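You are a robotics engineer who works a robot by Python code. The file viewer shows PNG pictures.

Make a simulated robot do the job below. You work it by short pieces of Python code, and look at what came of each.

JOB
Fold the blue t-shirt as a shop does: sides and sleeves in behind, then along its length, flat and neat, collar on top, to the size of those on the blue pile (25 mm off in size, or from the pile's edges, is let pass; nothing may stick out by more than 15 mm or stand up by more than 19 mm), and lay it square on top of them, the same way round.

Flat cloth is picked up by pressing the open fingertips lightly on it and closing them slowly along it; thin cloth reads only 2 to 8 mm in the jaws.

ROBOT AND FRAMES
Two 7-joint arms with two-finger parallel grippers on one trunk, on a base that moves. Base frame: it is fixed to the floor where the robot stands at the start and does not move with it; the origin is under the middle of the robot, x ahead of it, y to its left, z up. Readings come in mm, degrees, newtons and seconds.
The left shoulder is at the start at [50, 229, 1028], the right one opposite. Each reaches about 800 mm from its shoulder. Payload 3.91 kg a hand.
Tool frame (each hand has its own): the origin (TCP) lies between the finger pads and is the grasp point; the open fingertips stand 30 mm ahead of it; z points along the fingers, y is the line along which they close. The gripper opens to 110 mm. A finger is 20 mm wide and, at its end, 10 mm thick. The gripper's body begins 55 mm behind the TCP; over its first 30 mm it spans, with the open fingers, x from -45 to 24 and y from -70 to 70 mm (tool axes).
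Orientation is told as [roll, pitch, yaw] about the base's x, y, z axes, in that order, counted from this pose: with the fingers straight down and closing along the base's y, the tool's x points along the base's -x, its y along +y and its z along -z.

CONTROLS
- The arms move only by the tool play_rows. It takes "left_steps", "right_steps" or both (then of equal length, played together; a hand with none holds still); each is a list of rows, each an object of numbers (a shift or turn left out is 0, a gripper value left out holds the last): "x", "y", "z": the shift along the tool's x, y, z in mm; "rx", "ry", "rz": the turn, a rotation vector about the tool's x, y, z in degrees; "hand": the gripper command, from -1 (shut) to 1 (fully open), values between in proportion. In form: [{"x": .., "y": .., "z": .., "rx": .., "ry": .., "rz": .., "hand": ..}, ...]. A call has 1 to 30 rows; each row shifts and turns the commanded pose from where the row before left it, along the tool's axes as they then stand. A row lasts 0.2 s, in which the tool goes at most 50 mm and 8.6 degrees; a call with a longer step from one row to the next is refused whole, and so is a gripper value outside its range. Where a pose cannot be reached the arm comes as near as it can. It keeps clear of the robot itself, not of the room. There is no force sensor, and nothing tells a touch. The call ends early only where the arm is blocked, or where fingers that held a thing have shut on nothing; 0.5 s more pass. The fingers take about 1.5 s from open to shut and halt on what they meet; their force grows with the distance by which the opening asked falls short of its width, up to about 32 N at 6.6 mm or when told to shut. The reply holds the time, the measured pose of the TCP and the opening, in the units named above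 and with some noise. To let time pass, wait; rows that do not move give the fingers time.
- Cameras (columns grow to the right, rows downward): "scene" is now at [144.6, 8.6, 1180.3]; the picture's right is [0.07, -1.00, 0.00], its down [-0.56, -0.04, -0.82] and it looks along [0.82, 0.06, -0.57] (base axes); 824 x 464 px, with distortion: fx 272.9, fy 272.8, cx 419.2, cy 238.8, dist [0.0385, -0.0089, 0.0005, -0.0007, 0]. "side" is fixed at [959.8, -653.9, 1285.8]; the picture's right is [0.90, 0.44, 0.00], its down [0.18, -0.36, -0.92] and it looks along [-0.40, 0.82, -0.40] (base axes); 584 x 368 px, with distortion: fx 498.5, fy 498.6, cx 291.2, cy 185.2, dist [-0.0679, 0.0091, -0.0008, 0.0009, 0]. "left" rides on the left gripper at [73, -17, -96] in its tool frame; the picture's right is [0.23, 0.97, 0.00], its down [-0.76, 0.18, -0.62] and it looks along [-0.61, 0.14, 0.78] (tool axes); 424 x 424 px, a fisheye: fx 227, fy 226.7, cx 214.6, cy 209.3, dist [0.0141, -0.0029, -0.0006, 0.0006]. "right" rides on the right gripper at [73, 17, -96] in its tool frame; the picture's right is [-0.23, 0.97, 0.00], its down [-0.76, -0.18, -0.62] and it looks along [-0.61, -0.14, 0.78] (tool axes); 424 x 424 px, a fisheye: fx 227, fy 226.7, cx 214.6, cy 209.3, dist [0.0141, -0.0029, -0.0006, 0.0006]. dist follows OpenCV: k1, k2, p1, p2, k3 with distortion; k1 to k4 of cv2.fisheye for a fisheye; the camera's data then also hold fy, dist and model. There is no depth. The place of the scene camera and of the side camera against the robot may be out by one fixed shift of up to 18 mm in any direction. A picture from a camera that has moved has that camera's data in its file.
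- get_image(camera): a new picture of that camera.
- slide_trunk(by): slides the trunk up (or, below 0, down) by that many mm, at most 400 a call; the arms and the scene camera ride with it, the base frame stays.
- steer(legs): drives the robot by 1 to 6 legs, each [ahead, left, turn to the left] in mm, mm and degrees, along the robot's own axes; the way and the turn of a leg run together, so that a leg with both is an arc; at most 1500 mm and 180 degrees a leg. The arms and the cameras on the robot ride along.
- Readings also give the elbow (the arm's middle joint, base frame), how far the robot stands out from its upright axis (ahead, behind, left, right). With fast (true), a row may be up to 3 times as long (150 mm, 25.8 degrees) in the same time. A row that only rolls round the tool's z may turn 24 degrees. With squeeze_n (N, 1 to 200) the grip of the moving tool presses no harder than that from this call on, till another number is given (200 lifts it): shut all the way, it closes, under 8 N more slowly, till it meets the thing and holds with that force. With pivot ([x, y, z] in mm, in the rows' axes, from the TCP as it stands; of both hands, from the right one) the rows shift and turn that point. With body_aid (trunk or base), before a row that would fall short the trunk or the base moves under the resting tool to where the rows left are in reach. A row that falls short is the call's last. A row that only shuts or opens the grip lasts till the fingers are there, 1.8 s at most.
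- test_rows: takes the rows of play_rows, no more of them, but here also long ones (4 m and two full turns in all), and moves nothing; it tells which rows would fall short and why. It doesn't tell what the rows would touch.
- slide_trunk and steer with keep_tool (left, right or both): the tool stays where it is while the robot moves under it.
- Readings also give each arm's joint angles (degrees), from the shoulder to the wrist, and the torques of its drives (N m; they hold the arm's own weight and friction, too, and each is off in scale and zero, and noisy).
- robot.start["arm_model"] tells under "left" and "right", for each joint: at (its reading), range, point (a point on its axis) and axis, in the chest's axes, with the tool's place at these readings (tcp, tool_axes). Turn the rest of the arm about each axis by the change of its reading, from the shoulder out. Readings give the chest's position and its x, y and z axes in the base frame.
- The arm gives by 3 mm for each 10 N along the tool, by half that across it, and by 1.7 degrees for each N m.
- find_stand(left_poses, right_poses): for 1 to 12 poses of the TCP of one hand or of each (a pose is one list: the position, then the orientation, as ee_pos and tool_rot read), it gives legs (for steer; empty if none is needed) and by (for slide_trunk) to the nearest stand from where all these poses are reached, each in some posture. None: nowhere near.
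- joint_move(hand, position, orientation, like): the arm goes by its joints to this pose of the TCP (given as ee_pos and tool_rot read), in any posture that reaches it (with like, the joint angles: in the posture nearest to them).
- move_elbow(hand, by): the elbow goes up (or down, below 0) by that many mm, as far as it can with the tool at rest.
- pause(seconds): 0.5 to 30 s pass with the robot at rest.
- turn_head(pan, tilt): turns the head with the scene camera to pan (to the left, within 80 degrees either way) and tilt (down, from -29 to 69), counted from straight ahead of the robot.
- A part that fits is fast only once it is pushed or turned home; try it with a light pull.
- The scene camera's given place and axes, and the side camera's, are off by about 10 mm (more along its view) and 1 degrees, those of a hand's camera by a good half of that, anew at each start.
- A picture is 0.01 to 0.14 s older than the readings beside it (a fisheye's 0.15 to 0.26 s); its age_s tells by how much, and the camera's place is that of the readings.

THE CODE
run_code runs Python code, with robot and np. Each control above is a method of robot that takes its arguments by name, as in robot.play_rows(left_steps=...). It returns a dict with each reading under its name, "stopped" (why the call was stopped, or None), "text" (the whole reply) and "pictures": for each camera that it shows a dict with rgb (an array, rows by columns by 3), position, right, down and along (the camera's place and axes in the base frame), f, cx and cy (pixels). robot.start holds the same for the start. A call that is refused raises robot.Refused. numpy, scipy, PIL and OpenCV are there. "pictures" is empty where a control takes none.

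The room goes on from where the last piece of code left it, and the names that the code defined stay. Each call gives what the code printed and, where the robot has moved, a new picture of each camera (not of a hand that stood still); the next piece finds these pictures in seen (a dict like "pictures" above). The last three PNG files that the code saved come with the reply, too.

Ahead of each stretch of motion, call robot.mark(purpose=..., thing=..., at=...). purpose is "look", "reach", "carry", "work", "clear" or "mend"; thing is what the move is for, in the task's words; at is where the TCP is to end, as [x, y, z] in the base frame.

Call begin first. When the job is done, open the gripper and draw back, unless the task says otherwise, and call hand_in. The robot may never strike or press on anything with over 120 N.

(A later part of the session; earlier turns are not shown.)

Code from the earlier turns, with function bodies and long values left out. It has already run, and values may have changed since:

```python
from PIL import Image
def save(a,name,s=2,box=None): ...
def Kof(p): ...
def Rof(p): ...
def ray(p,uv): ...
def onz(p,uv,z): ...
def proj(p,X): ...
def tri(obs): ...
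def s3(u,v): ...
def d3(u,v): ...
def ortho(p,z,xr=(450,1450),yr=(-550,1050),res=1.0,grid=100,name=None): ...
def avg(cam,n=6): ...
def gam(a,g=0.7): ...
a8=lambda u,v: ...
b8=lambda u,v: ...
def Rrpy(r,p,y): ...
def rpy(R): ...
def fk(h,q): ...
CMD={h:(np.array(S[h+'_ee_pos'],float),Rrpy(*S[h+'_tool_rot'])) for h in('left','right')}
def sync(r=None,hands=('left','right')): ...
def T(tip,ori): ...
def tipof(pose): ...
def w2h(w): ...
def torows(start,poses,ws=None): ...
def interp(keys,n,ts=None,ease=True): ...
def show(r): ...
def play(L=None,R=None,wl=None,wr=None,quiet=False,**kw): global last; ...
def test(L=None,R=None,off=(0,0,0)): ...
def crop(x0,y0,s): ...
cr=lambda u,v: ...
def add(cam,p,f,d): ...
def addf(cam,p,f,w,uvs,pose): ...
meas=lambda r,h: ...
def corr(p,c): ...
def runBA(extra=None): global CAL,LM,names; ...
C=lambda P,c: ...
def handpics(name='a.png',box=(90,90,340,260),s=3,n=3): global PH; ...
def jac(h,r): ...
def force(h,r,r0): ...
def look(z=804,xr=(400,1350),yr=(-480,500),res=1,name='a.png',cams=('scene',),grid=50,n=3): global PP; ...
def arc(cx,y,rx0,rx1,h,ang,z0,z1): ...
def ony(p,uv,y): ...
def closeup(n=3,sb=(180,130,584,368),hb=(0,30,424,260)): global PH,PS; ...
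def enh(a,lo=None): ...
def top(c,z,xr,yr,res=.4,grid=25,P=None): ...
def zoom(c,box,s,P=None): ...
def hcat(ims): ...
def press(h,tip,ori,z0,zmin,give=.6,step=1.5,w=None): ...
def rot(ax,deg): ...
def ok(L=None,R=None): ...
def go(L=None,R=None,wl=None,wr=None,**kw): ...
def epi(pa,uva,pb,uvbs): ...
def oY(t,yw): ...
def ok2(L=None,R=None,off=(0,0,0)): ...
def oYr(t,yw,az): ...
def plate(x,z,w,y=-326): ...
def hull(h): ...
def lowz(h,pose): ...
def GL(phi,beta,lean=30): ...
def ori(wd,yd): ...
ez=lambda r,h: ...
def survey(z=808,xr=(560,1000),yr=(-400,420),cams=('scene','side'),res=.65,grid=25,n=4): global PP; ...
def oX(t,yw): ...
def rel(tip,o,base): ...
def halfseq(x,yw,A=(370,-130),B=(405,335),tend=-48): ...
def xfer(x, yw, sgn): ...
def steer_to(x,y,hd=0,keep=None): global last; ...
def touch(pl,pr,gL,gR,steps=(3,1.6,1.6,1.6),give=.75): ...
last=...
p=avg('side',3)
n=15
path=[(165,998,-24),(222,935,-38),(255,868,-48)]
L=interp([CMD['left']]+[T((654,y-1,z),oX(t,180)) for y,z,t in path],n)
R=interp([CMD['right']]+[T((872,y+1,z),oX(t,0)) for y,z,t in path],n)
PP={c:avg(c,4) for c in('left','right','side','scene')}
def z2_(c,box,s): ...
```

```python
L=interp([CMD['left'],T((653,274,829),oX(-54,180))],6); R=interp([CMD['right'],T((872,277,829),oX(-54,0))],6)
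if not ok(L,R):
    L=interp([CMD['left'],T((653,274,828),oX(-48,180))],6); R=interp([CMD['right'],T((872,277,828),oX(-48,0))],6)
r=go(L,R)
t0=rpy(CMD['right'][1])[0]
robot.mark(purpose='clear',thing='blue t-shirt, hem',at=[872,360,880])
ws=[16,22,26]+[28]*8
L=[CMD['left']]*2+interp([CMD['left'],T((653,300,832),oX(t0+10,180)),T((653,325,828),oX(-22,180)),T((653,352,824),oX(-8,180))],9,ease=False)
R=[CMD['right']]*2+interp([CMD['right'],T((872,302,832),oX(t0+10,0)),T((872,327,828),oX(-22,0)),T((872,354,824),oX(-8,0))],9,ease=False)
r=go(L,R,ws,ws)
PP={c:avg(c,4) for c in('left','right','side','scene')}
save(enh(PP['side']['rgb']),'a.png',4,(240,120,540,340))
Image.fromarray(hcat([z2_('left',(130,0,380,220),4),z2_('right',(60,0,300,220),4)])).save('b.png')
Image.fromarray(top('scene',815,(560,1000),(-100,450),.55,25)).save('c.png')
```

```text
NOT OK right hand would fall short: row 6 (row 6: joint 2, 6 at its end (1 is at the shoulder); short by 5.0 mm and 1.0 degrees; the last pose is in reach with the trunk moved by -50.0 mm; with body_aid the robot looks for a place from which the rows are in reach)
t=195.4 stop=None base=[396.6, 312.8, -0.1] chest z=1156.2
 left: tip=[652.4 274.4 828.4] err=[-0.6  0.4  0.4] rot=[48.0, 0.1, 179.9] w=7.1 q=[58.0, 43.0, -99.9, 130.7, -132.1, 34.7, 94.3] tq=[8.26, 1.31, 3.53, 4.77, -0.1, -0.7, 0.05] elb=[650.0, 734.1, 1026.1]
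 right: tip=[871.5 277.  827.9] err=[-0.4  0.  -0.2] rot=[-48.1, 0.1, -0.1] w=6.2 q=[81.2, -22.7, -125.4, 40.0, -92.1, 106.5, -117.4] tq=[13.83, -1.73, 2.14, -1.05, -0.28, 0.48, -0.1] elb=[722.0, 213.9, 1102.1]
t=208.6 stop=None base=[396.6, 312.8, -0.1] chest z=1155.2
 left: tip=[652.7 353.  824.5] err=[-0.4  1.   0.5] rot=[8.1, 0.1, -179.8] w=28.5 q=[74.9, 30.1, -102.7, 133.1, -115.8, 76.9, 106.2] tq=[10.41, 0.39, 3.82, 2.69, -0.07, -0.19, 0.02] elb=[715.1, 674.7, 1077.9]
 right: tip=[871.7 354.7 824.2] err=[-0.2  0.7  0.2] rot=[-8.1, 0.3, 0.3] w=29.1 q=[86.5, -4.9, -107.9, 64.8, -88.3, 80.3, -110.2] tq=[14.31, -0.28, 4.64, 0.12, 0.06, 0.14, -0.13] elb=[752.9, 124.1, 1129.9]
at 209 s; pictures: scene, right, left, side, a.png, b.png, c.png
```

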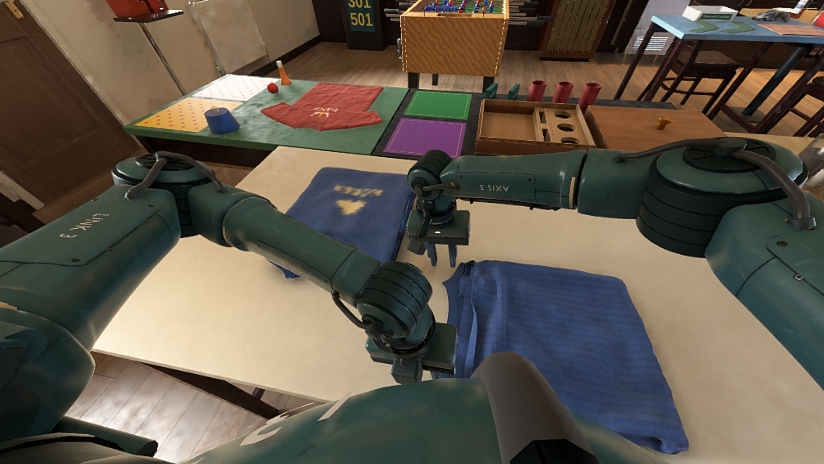

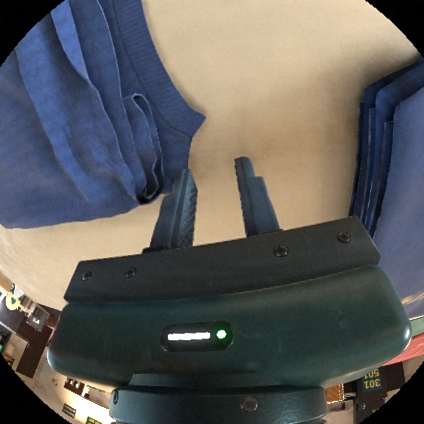

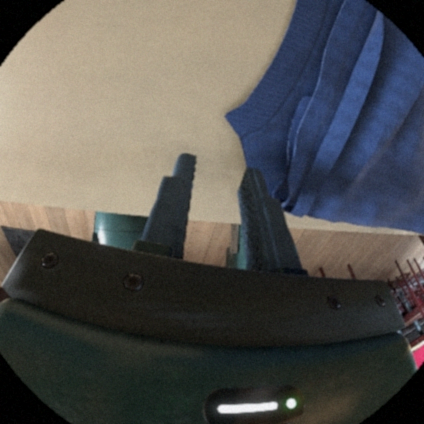

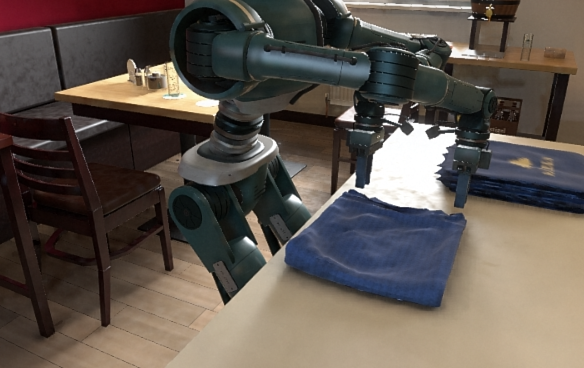

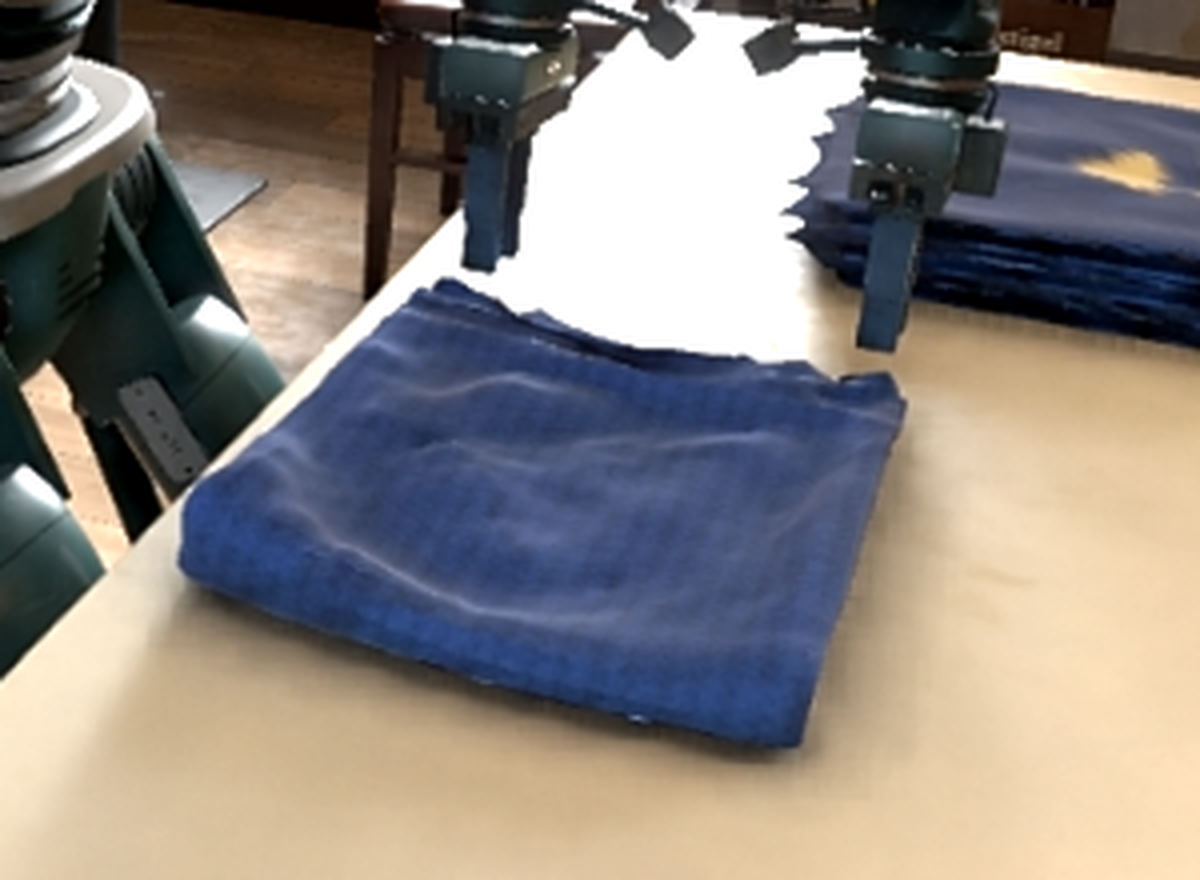

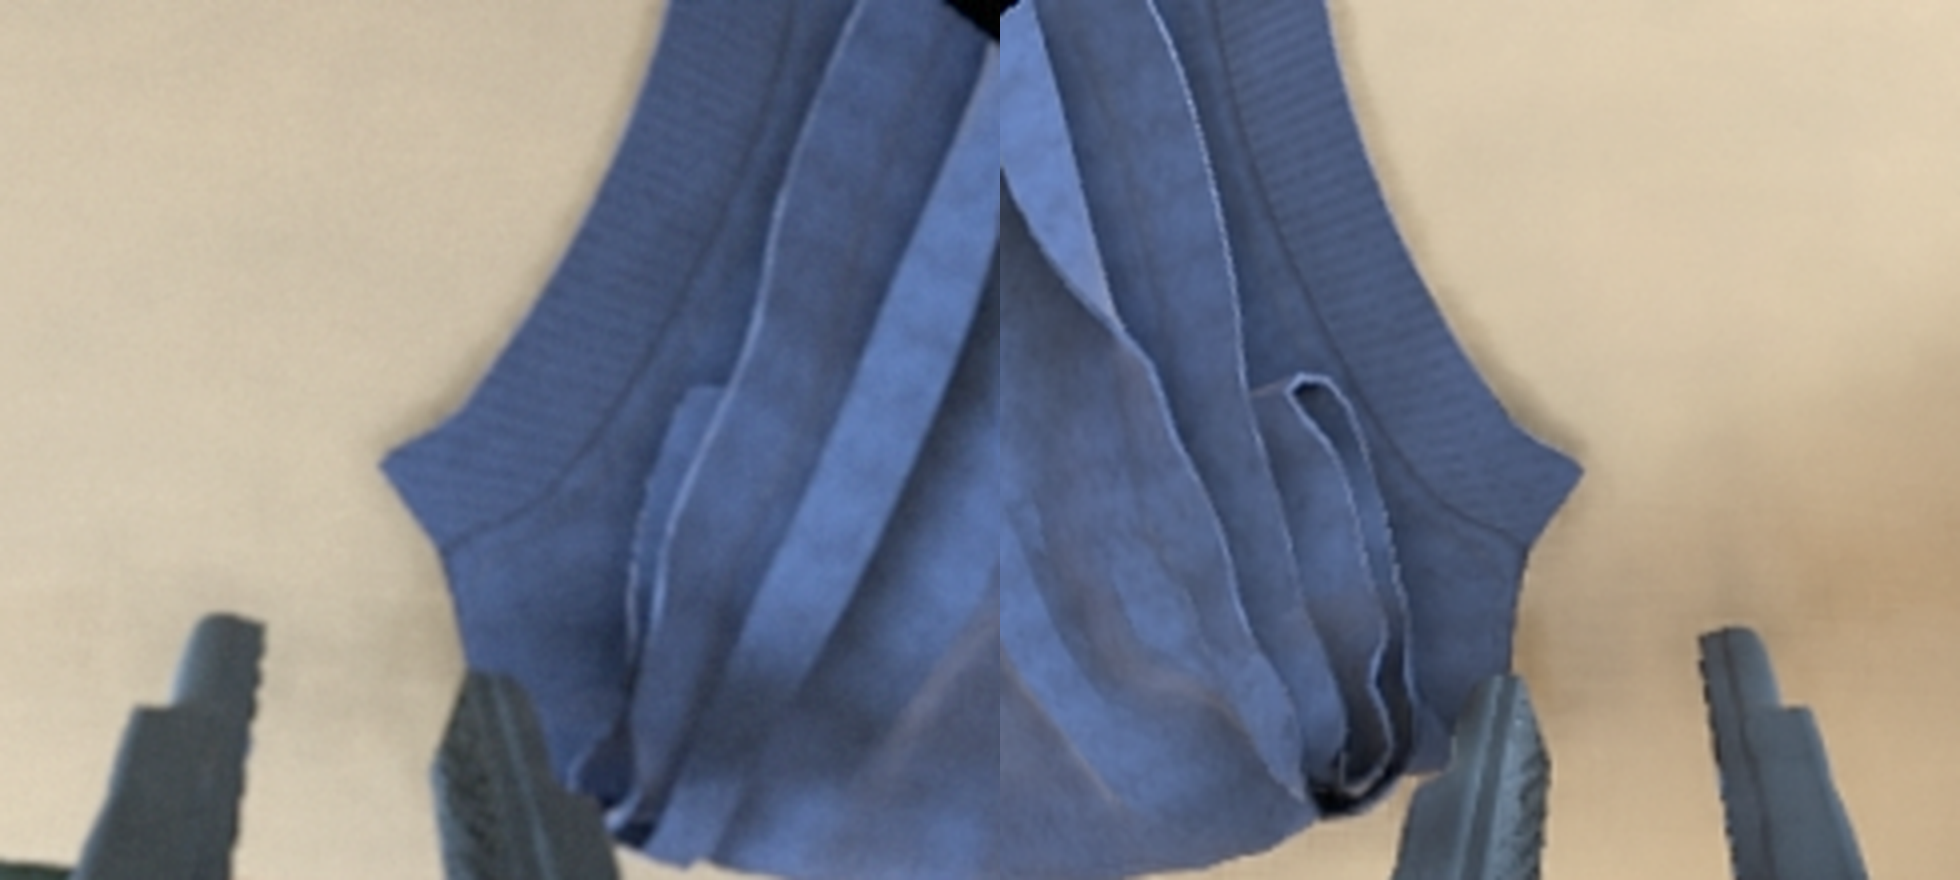

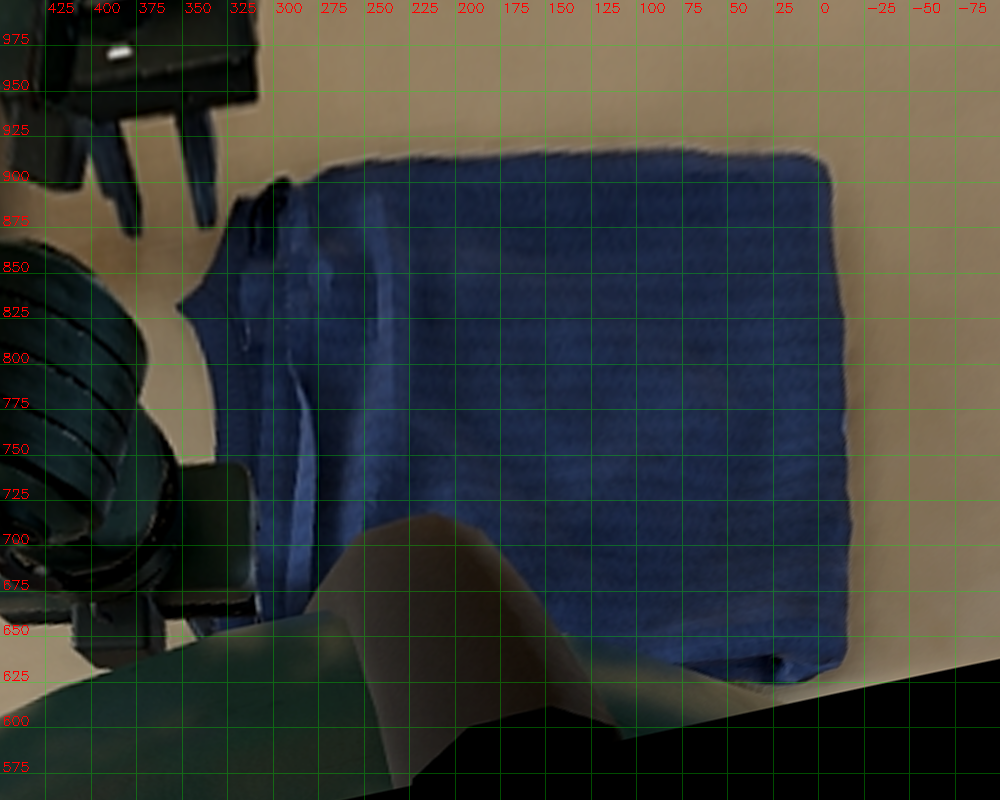

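```python
PP={c:avg(c,4) for c in ('scene','side','left','right')}
save(PP['scene']['rgb'],'a.png',2)
save(PP['side']['rgb'],'b.png',2.5)
save(np.hstack([PP['left']['rgb'],PP['right']['rgb']]),'c.png',2)
show(last)
```

```text
t=208.6 stop=None base=[396.6, 312.8, -0.1] chest z=1155.2
 left: tip=[652.7 353.  824.5] err=[-0.4  1.   0.5] rot=[8.1, 0.1, -179.8] w=28.5 q=[74.9, 30.1, -102.7, 133.1, -115.8, 76.9, 106.2] tq=[10.41, 0.39, 3.82, 2.69, -0.07, -0.19, 0.02] elb=[715.1, 674.7, 1077.9]
 right: tip=[871.7 354.7 824.2] err=[-0.2  0.7  0.2] rot=[-8.1, 0.3, 0.3] w=29.1 q=[86.5, -4.9, -107.9, 64.8, -88.3, 80.3, -110.2] tq=[14.31, -0.28, 4.64, 0.12, 0.06, 0.14, -0.13] elb=[752.9, 124.1, 1129.9]
at 209 s; pictures: a.png, b.png, c.png
```

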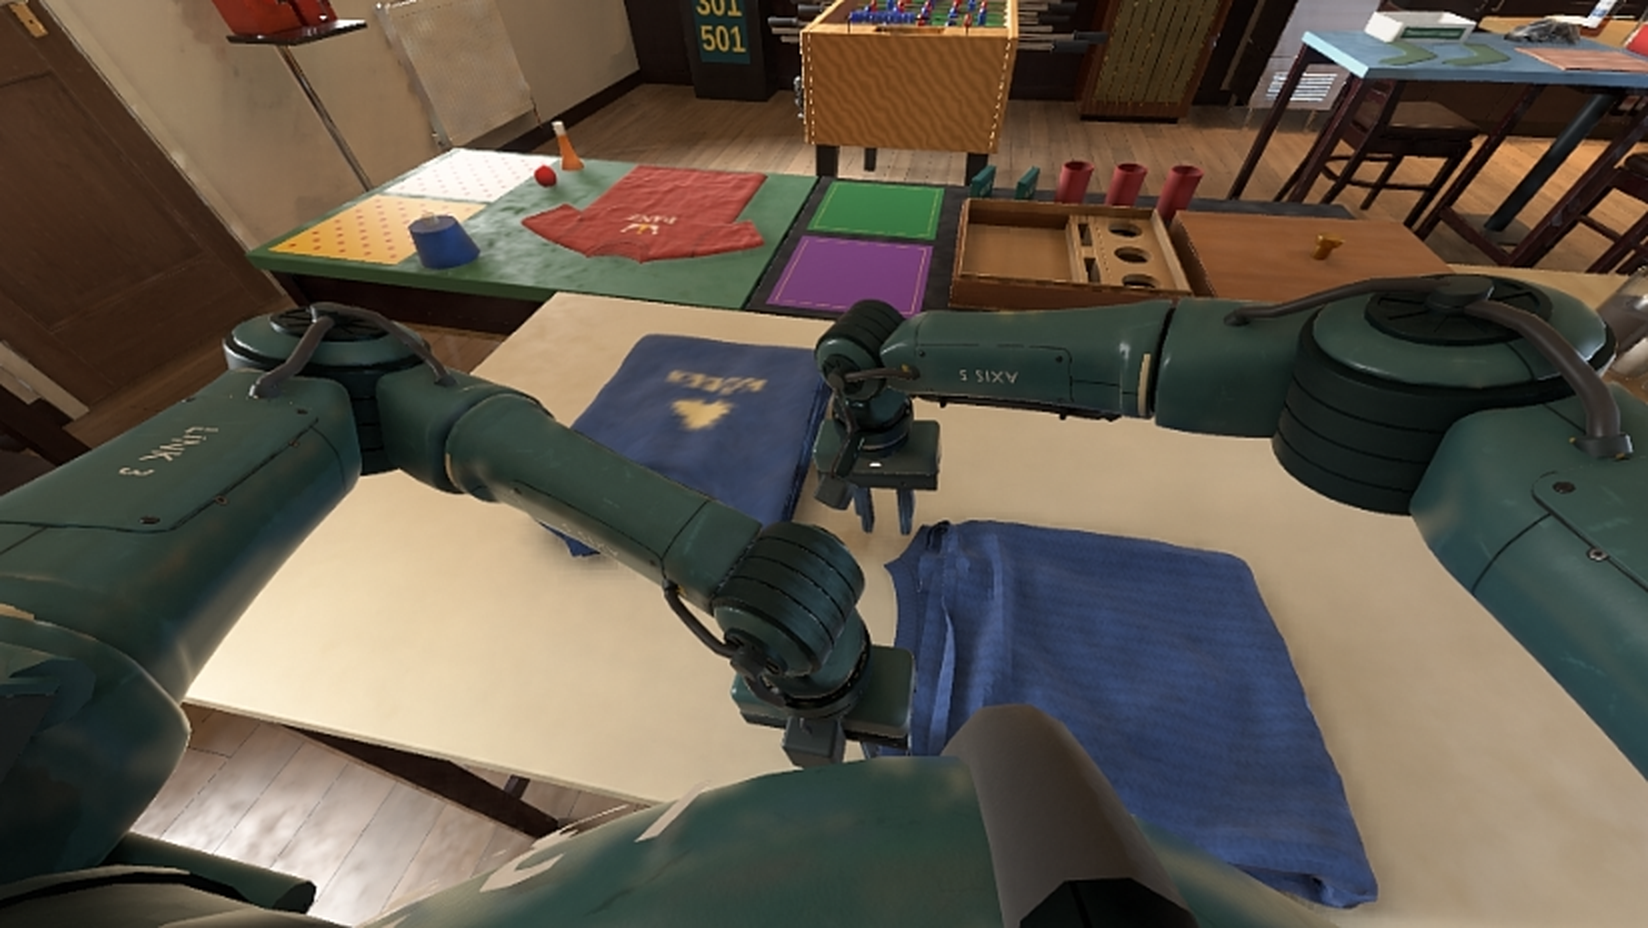

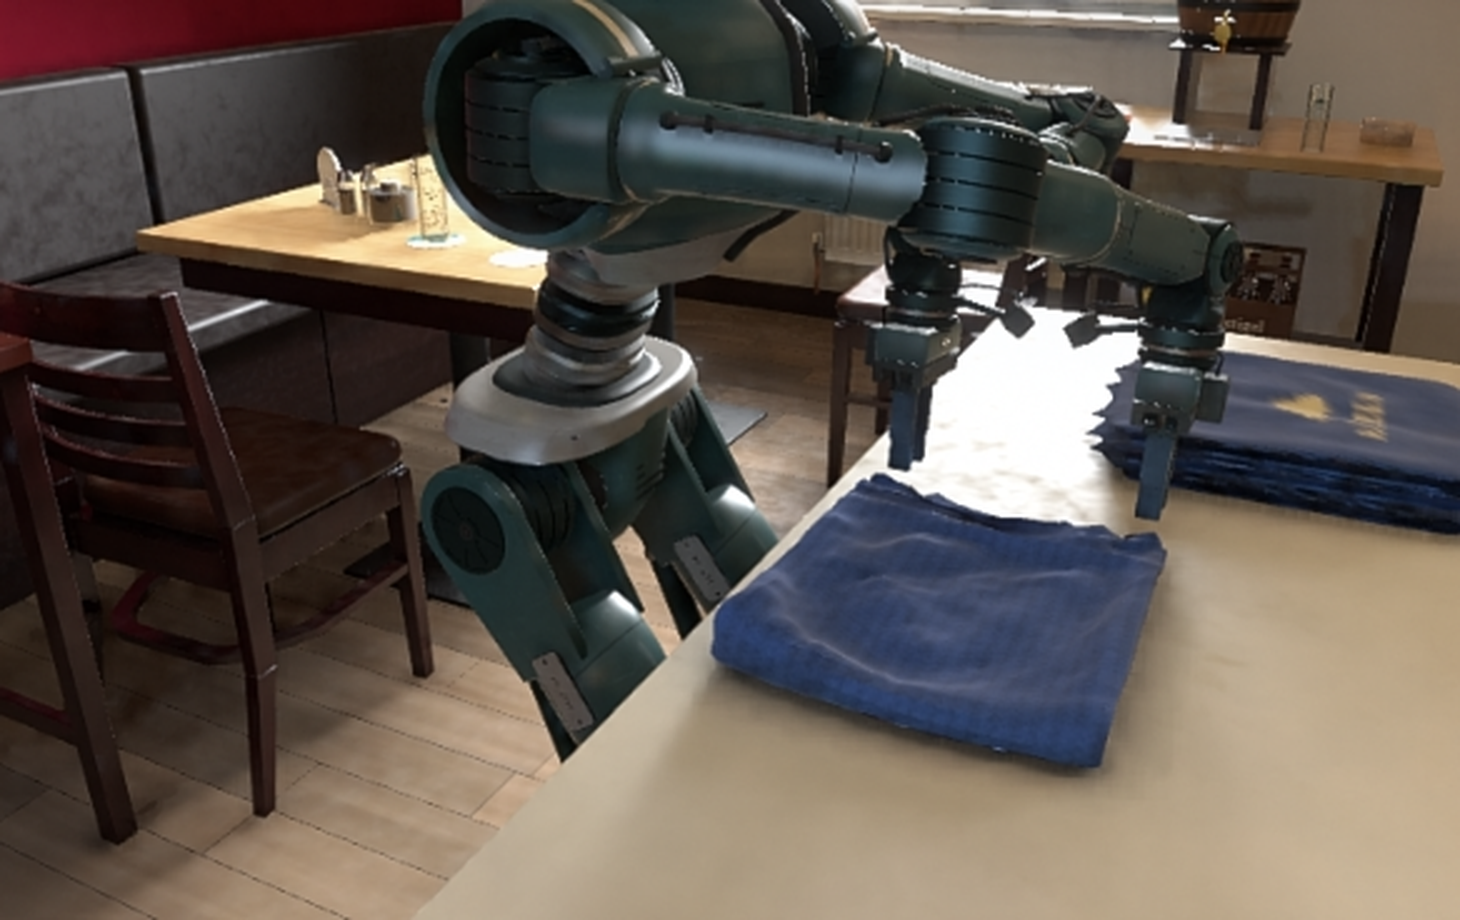

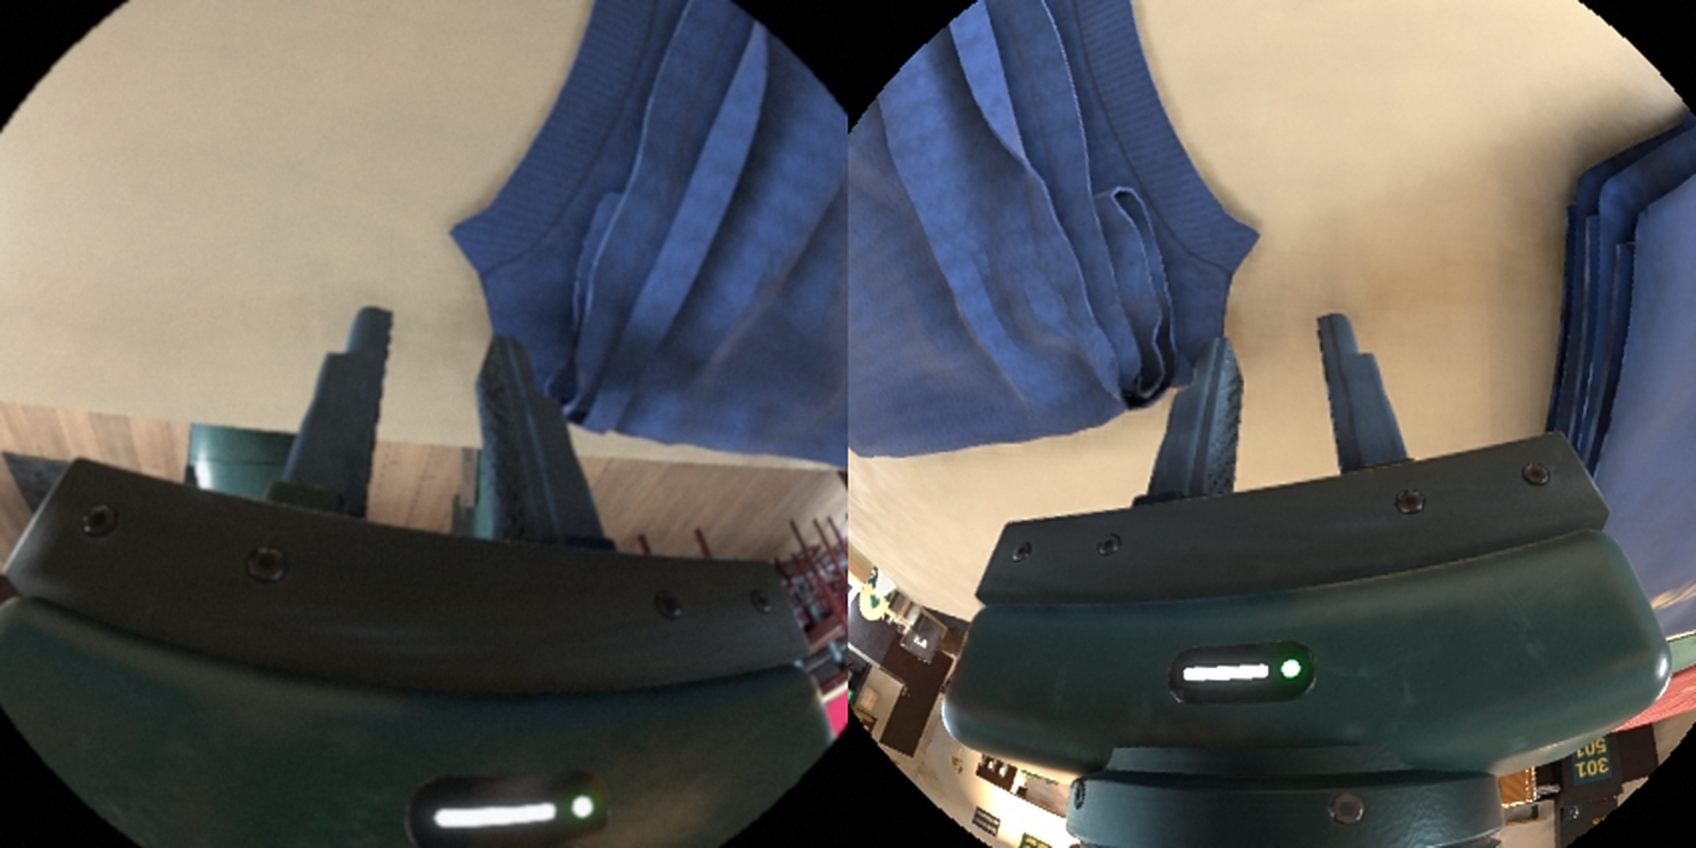

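```python
for h in('left','right'):
    m=robot.start['arm_model'][h]
    try: print(h,[j['range'] for j in m['joints']])
    except Exception as e: print(h,m)
print(CAL.keys())
a=top('left',806,(600,780),(230,380),.2,10); b=top('right',806,(750,930),(230,380),.2,10)
Image.fromarray(hcat([a,b])).save('a.png')
a=top('left',818,(600,780),(230,380),.2,10); b=top('right',818,(750,930),(230,380),.2,10)
Image.fromarray(hcat([a,b])).save('b.png')
```

```text
left {'at': [153.75, 43.32, -111.17, 110.93, -39.91, 98.35, -117.07], 'range': [[-66.0, 170.0], [-23.0, 147.0], [-147.0, 147.0], [2.0, 144.0], [-164.0, 164.0], [-115.0, 115.0], [-172.0, 172.0]], 'point': [[50.0, 164.6, 0.0], [50.0, 229.0, 0.0], [79.9, 292.8, 60.7], [161.9, 428.1, 210.6], [215.6, 351.7, 240.5], [307.8, 172.4, 271.8], [308.0, 172.0, 216.8]], 'axis': [[0.0, -1.0, 0.0], [-0.8969, 0.0, 0.4422], [-0.3218, -0.6861, -0.6525], [0.7268, 0.2627, -0.6346], [-0.4518, 0.8788, -0.1537], [0.8894, 0.4572, -0.0008], [-0.0032, 0.008, 1.0]], 'slides': [False, False, False, False, False, False, False], 'tcp': [308.4, 170.9, 81.8], 'tool_axes': [[-1.0, -0.0024, -0.0031], [-0.0023, 1.0, -0.008], [0.0032, -0.008, -1.0]]}
right {'at': [152.54, 34.46, -120.28, 95.7, -41.2, 97.1, -129.53], 'range': [[-66.0, 170.0], [-23.0, 147.0], [-147.0, 147.0], [2.0, 144.0], [-164.0, 164.0], [-115.0, 115.0], [-172.0, 172.0]], 'point': [[50.0, -164.6, 0.0], [50.0, -229.0, 0.0], [85.4, -281.6, 68.0], [181.3, -390.2, 230.8], [250.9, -326.6, 258.0], [379.7, -170.6, 284.0], [380.0, -170.5, 229.0]], 'axis': [[0.0, -1.0, 0.0], [0.8873, 0.0, -0.4611], [0.3802, -0.5658, 0.7317], [-0.6347, 0.4158, 0.6514], [0.6316, 0.7648, 0.1273], [-0.7708, 0.6371, -0.0026], [0.0044, 0.0012, -1.0]], 'slides': [False, False, False, False, False, False, False], 'tcp': [380.6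, -170.3, 94.0], 'tool_axes': [[-1.0, 0.0007, -0.0044], [0.0007, 1.0, 0.0012], [0.0044, 0.0012, -1.0]]}
dict_keys(['scene', 'side', 'left', 'right'])
at 209 s; pictures: a.png, b.png
```

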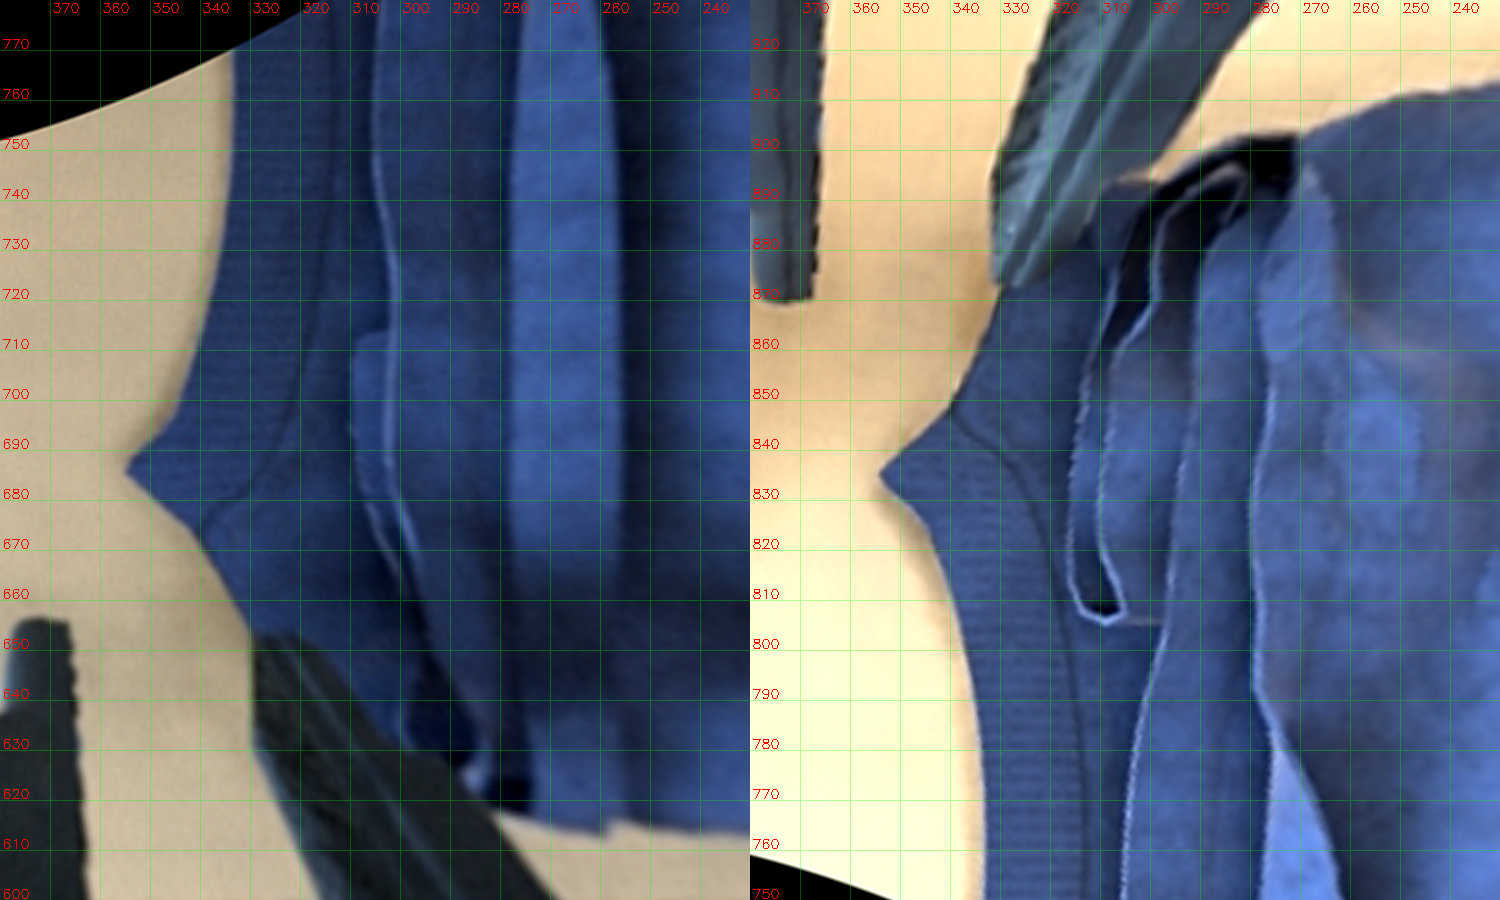

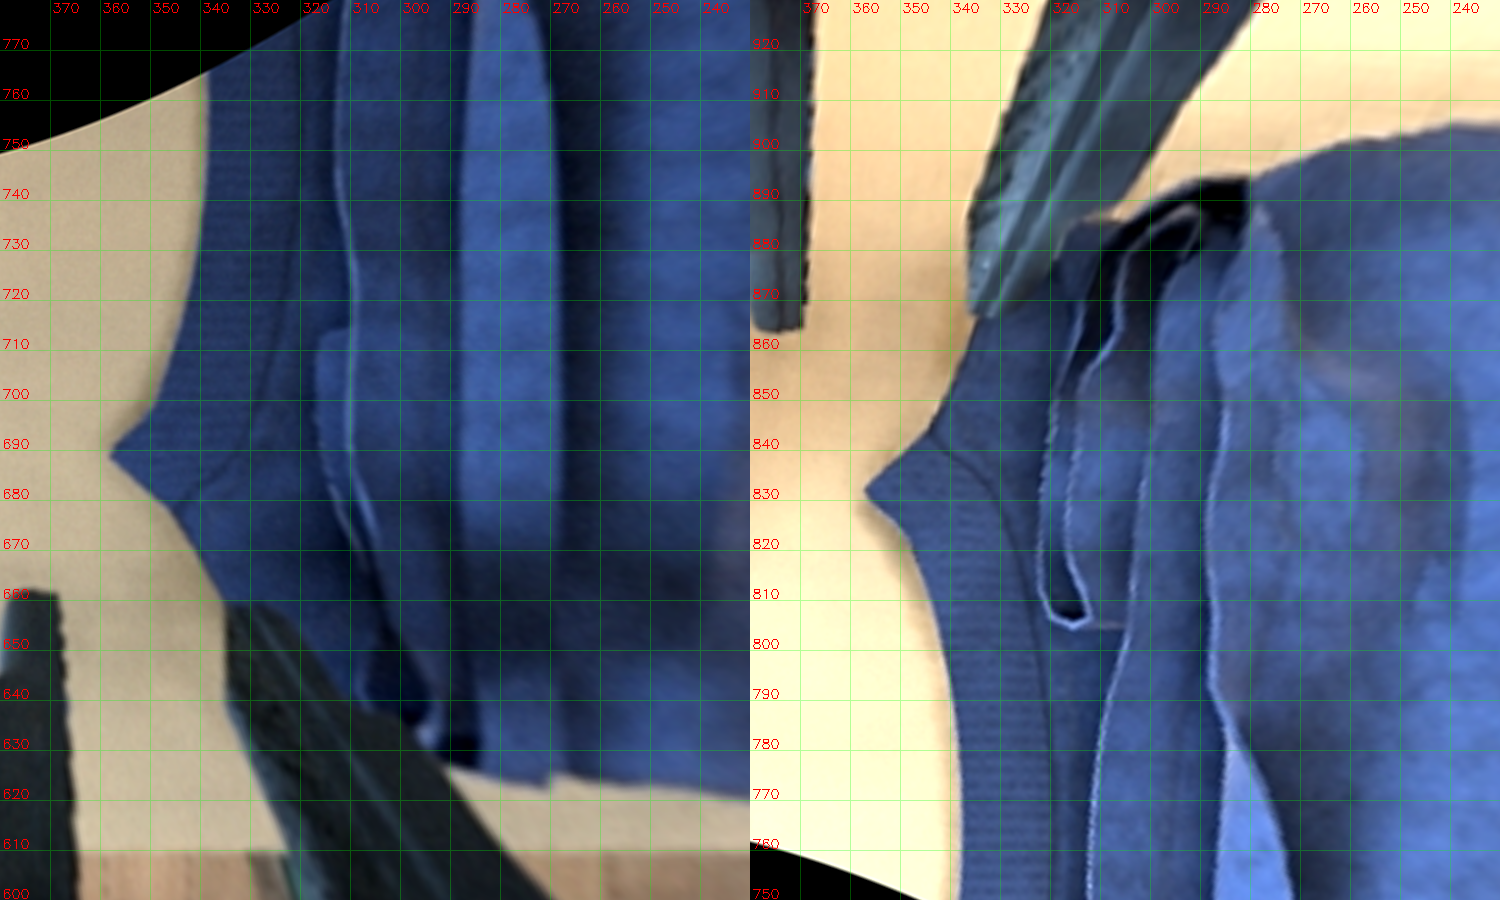

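```python
def pair(c,az,t,sep=220):
    "c: mid fingertip; az: yaw of the pair (0 now, -90 at the end); t: tilt, wrist to the collar side (+y now); returns L,R"
    Z=rot([0,0,1],az); c=np.array(c,float)
    return T(c+Z@[-sep/2,0,0],Z@oX(-t,180)),T(c+Z@[sep/2,0,0],Z@oX(-t,0))
def tst(keys):
    "keys: (c,az,t,(base x,base y,chest z))"
    bx,by,_=last['robot x, y, heading']; cz=last['chest position'][2]
    L=[];R=[]
    for c,az,t,b in keys:
        off=np.array([b[0]-bx,b[1]-by,b[2]-cz]); l,r=pair(np.array(c)-off,az,t); L.append(l);R.append(r)
    return ok2(L,R)
B0=(396.6,312.8,1155); B1=(396.6,312.8,1280); B2=(440,608,1280)
K=[((761,307,812),0,6,B0),((761,282,812),0,14,B0),((761,275,850),0,14,B0),((761,275,975),0,10,B1),((770,260,1060),0,5,B1),((780,250,1120),0,0,B1),((810,270,1170),-30,0,B1),((850,295,1185),-60,-5,B1),((890,313,1185),-90,-12,B1),
   ((933,608,1185),-90,-12,B2),((1050,608,1180),-90,-25,B2),((1150,608,1165),-90,-35,B2),((1165,608,1140),-90,-35,B2),((1120,608,1050),-90,-35,B2),((1030,608,960),-90,-40,B2),((930,608,890),-90,-50,B2),((858,608,862),-90,-60,B2),((790,608,870),-90,-60,B2)]
print(tst(K))
```

```text
(False, 'left hand would fall short: row 17, 18 (row 17: joint 3, 5 at its end (1 is at the shoulder); short by 83.0 mm and 11.0 degrees; the last pose is in reach with the trunk moved by -50.0 mm; with body_aid the robot looks for a place from which the rows are in reach)\nright hand would fall short: row 17, 18 (row 17: joint 3, 5 at its end (1 is at the shoulder); short by 78.0 mm and 10.0 degrees; the last pose is in reach with the trunk moved by -50.0 mm; with body_aid the robot looks for a place from which the rows are in reach)')
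at 209 s; pictures: scene, side
```

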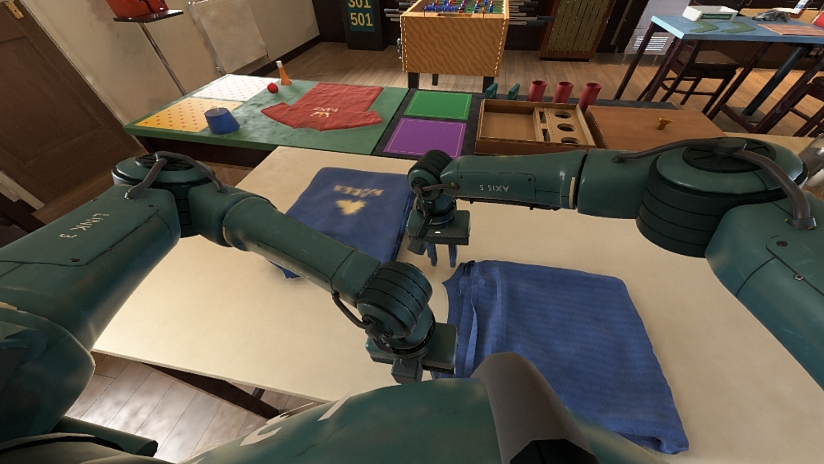

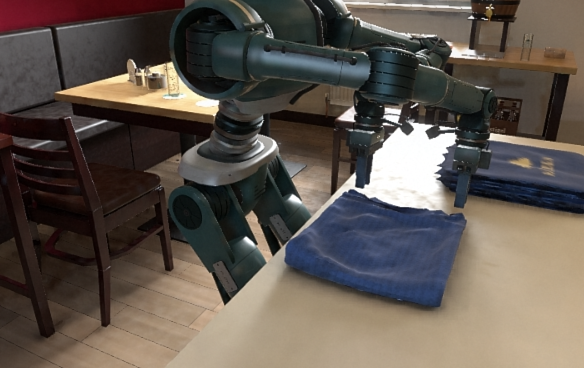

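```python
def path(cz,x0,tf=-35,xe=1165):
    B1=(396.6,312.8,cz); B2=(x0,608,cz)
    return [((761,307,812),0,6,B0),((761,282,812),0,14,B0),((761,275,850),0,14,B0),((761,275,850+cz-1155),0,10,B1),((770,260,1060),0,5,B1),((780,250,1120),0,0,B1),((810,270,1170),-30,0,B1),((850,295,1185),-60,-5,B1),((890,313,1185),-90,-12,B1),
   ((890+x0-397,608,1185),-90,-12,B2),((1050,608,1180),-90,-25,B2),((xe-15,608,1165),-90,tf,B2),((xe,608,1140),-90,tf,B2),((1120,608,1050),-90,tf,B2),((1030,608,960),-90,-42,B2),((930,608,890),-90,-50,B2),((858,608,862),-90,-60,B2),((790,608,870),-90,-60,B2)]
for cz in (1155,1190,1220):
    for x0 in (420,440):
        o,t=tst(path(cz,x0)); print(cz,x0,o,'' if o else t[:520])
print({k:v for k,v in last.items() if 'stand' in k or 'out' in k})
```

```text
1155 420 False left hand would fall short: row 17 (row 17: joint 3, 5 at its end (1 is at the shoulder); short by 8.0 mm and 1.0 degrees; another posture of the arm reaches the last pose; with body_aid the robot looks for a place from which the rows are in reach)
1155 440 False left hand would fall short: row 17, 18 (row 17: joint 3, 5 at its end (1 is at the shoulder); short by 8.0 mm and 1.0 degrees; the last pose is in reach with the trunk moved by 50.0 mm; with body_aid the robot looks for a place from which the rows are in reach)
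right hand would fall short: row 18 (row 18: the arm would meet the robot's body; short by 4.0 mm and 0.0 degrees; the last pose is in reach with the trunk moved by 50.0 mm; with body_aid the robot looks for a place from which the rows are in reach)
1190 420 False left hand would fall short: row 17, 18 (row 17: joint 3, 5 at its end (1 is at the shoulder); short by 31.0 mm and 4.0 degrees; another posture of the arm reaches the last pose; with body_aid the robot looks for a place from which the rows are in reach)
right hand would fall short: row 17, 18 (row 17: joint 3, 5 at its end (1 is at the shoulder); short by 21.0 mm and 3.0 degrees; another posture of the arm reaches the last pose; with body_aid the robot looks for a place from which the rows are in reach)
1190 440 False left hand would fall short: row 17, 18 (row 17: joint 3, 5 at its end (1 is at the shoulder); short by 36.0 mm and 5.0 degrees; another posture of the arm reaches the last pose; with body_aid the robot looks for a place from which the rows are in reach)
right hand would fall short: row 17, 18 (row 17: joint 3, 5 at its end (1 is at the shoulder); short by 21.0 mm and 3.0 degrees; another posture of the arm reaches the last pose; with body_aid the robot looks for a place from which the rows are in reach)
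1220 420 False left hand would fall short: row 17, 18 (row 17: joint 3, 5 at its end (1 is at the shoulder); short by 51.0 mm and 7.0 degrees; another posture of the arm reaches the last pose; with body_aid the robot looks for a place from which the rows are in reach)
right hand would fall short: row 17, 18 (row 17: joint 3, 5 at its end (1 is at the shoulder); short by 41.0 mm and 5.0 degrees; another posture of the arm reaches the last pose; with body_aid the robot looks for a place from which the rows are in reach)
1220 440 False left hand would fall short: row 17, 18 (row 17: joint 3, 5 at its end (1 is at the shoulder); short by 52.0 mm and 7.0 degrees; another posture of the arm reaches the last pose; with body_aid the robot looks for a place from which the rows are in reach)
right hand would fall short: row 17, 18 (row 17: joint 3, 5 at its end (1 is at the shoulder); short by 42.0 mm and 5.0 degrees; another posture of the arm reaches the last pose; with body_aid the robot looks for a place from which the rows are in reach)
{"left joints allow a turn about the tool's z of": [310.0, -90.0], "right joints allow a turn about the tool's z of": [280.0, -60.0], 'stands out': [520.0, 300.0, 430.0, 300.0]}
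at 209 s; pictures: scene, side
```

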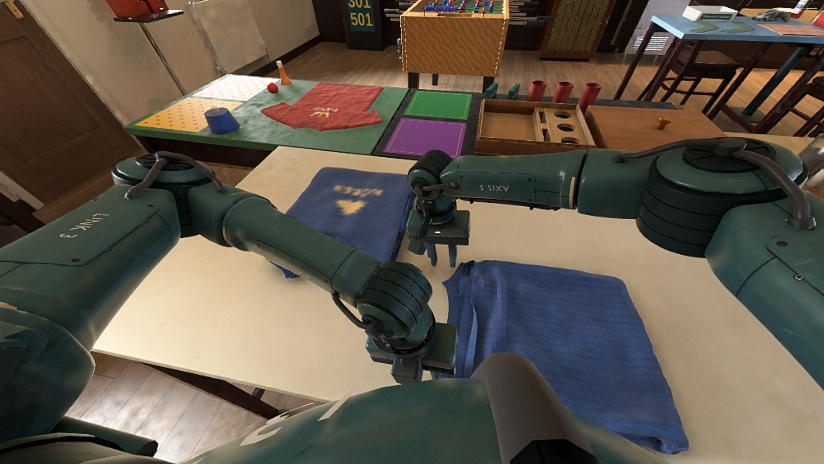

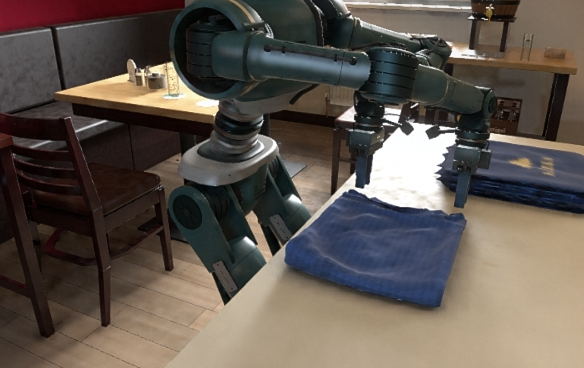

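```python
def fp(h,x,yo,zo,t,w):
    "pose from the outer finger: its pad edge at y=yo, its lowest edge at z=zo; tilt t (wrist to +y); opening w"
    s,c=np.sin(np.radians(t)),np.cos(np.radians(t))
    return T((x,yo-w/2*c,zo+(w/2+10)*s),oX(-t,180 if h=='left' else 0))
XL,XR=651,871
robot.mark(purpose='reach',thing='collar end of the folded blue t-shirt',at=[761,310,840])
W0=62
KL=[CMD['left'],fp('left',XL,352,834,11,W0),fp('left',XL,339,828,12,W0),fp('left',XL,338,808,12,W0)]
KR=[CMD['right'],fp('right',XR,352,834,11,W0),fp('right',XR,339,828,12,W0),fp('right',XR,338,808,12,W0)]
n=11
L=interp(KL,n,[0,1.3,2.1,3.3]);R=interp(KR,n,[0,1.3,2.1,3.3])
ws=[28,30,38,48,56,62,62,62,62,62,62]
for l,w in zip(L,ws):
    t=tipof(l); y=l[1][:,1]; y=y*np.sign(y[1]); print(t.round(1),(t-y*(w/2+5)).round(1))
r=go(L,R,ws,ws)
handpics('a.png',box=(60,40,380,280),s=2.5)
```

```text
[652.6 347.  828.5] [652.6 328.2 831.3]
[652.  340.6 833.6] [652.  320.8 836.8]
[651.5 333.3 838.3] [651.5 309.7 842.3]
[651.1 325.8 841.3] [651.1 297.3 846.6]
[651.  318.4 841.5] [651.  286.  847.9]
[651.  311.  838.9] [651.  275.7 846.2]
[651.  308.5 835.3] [651.  273.3 842.8]
[651.  308.  830.7] [651.  272.8 838.2]
[651.  307.8 825.5] [651.  272.6 833. ]
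[651.  307.7 820.6] [651.  272.5 828. ]
[651.  307.7 816.5] [651.  272.5 824. ]
t=211.2 stop=None base=[396.6, 312.8, -0.1] chest z=1155.2
 left: tip=[651.1 308.1 816.7] err=[0.  0.3 0.2] rot=[11.8, 0.1, 180.0] w=61.7 q=[71.7, 23.7, -101.5, 128.6, -118.6, 75.1, 108.2] tq=[10.78, -0.14, 4.03, 3.23, -0.09, -0.17, 0.08] elb=[724.0, 642.8, 1060.0]
 right: tip=[870.8 307.5 815.9] err=[-0.2 -0.2 -0.6] rot=[-11.9, 0.1, 0.3] w=61.7 q=[87.2, 0.6, -110.3, 71.0, -90.0, 81.2, -109.2] tq=[14.54, -0.86, 4.79, 0.04, 0.03, 0.2, -0.09] elb=[756.0, 94.1, 1133.0]
at 211 s; pictures: scene, right, left, side, a.png
```

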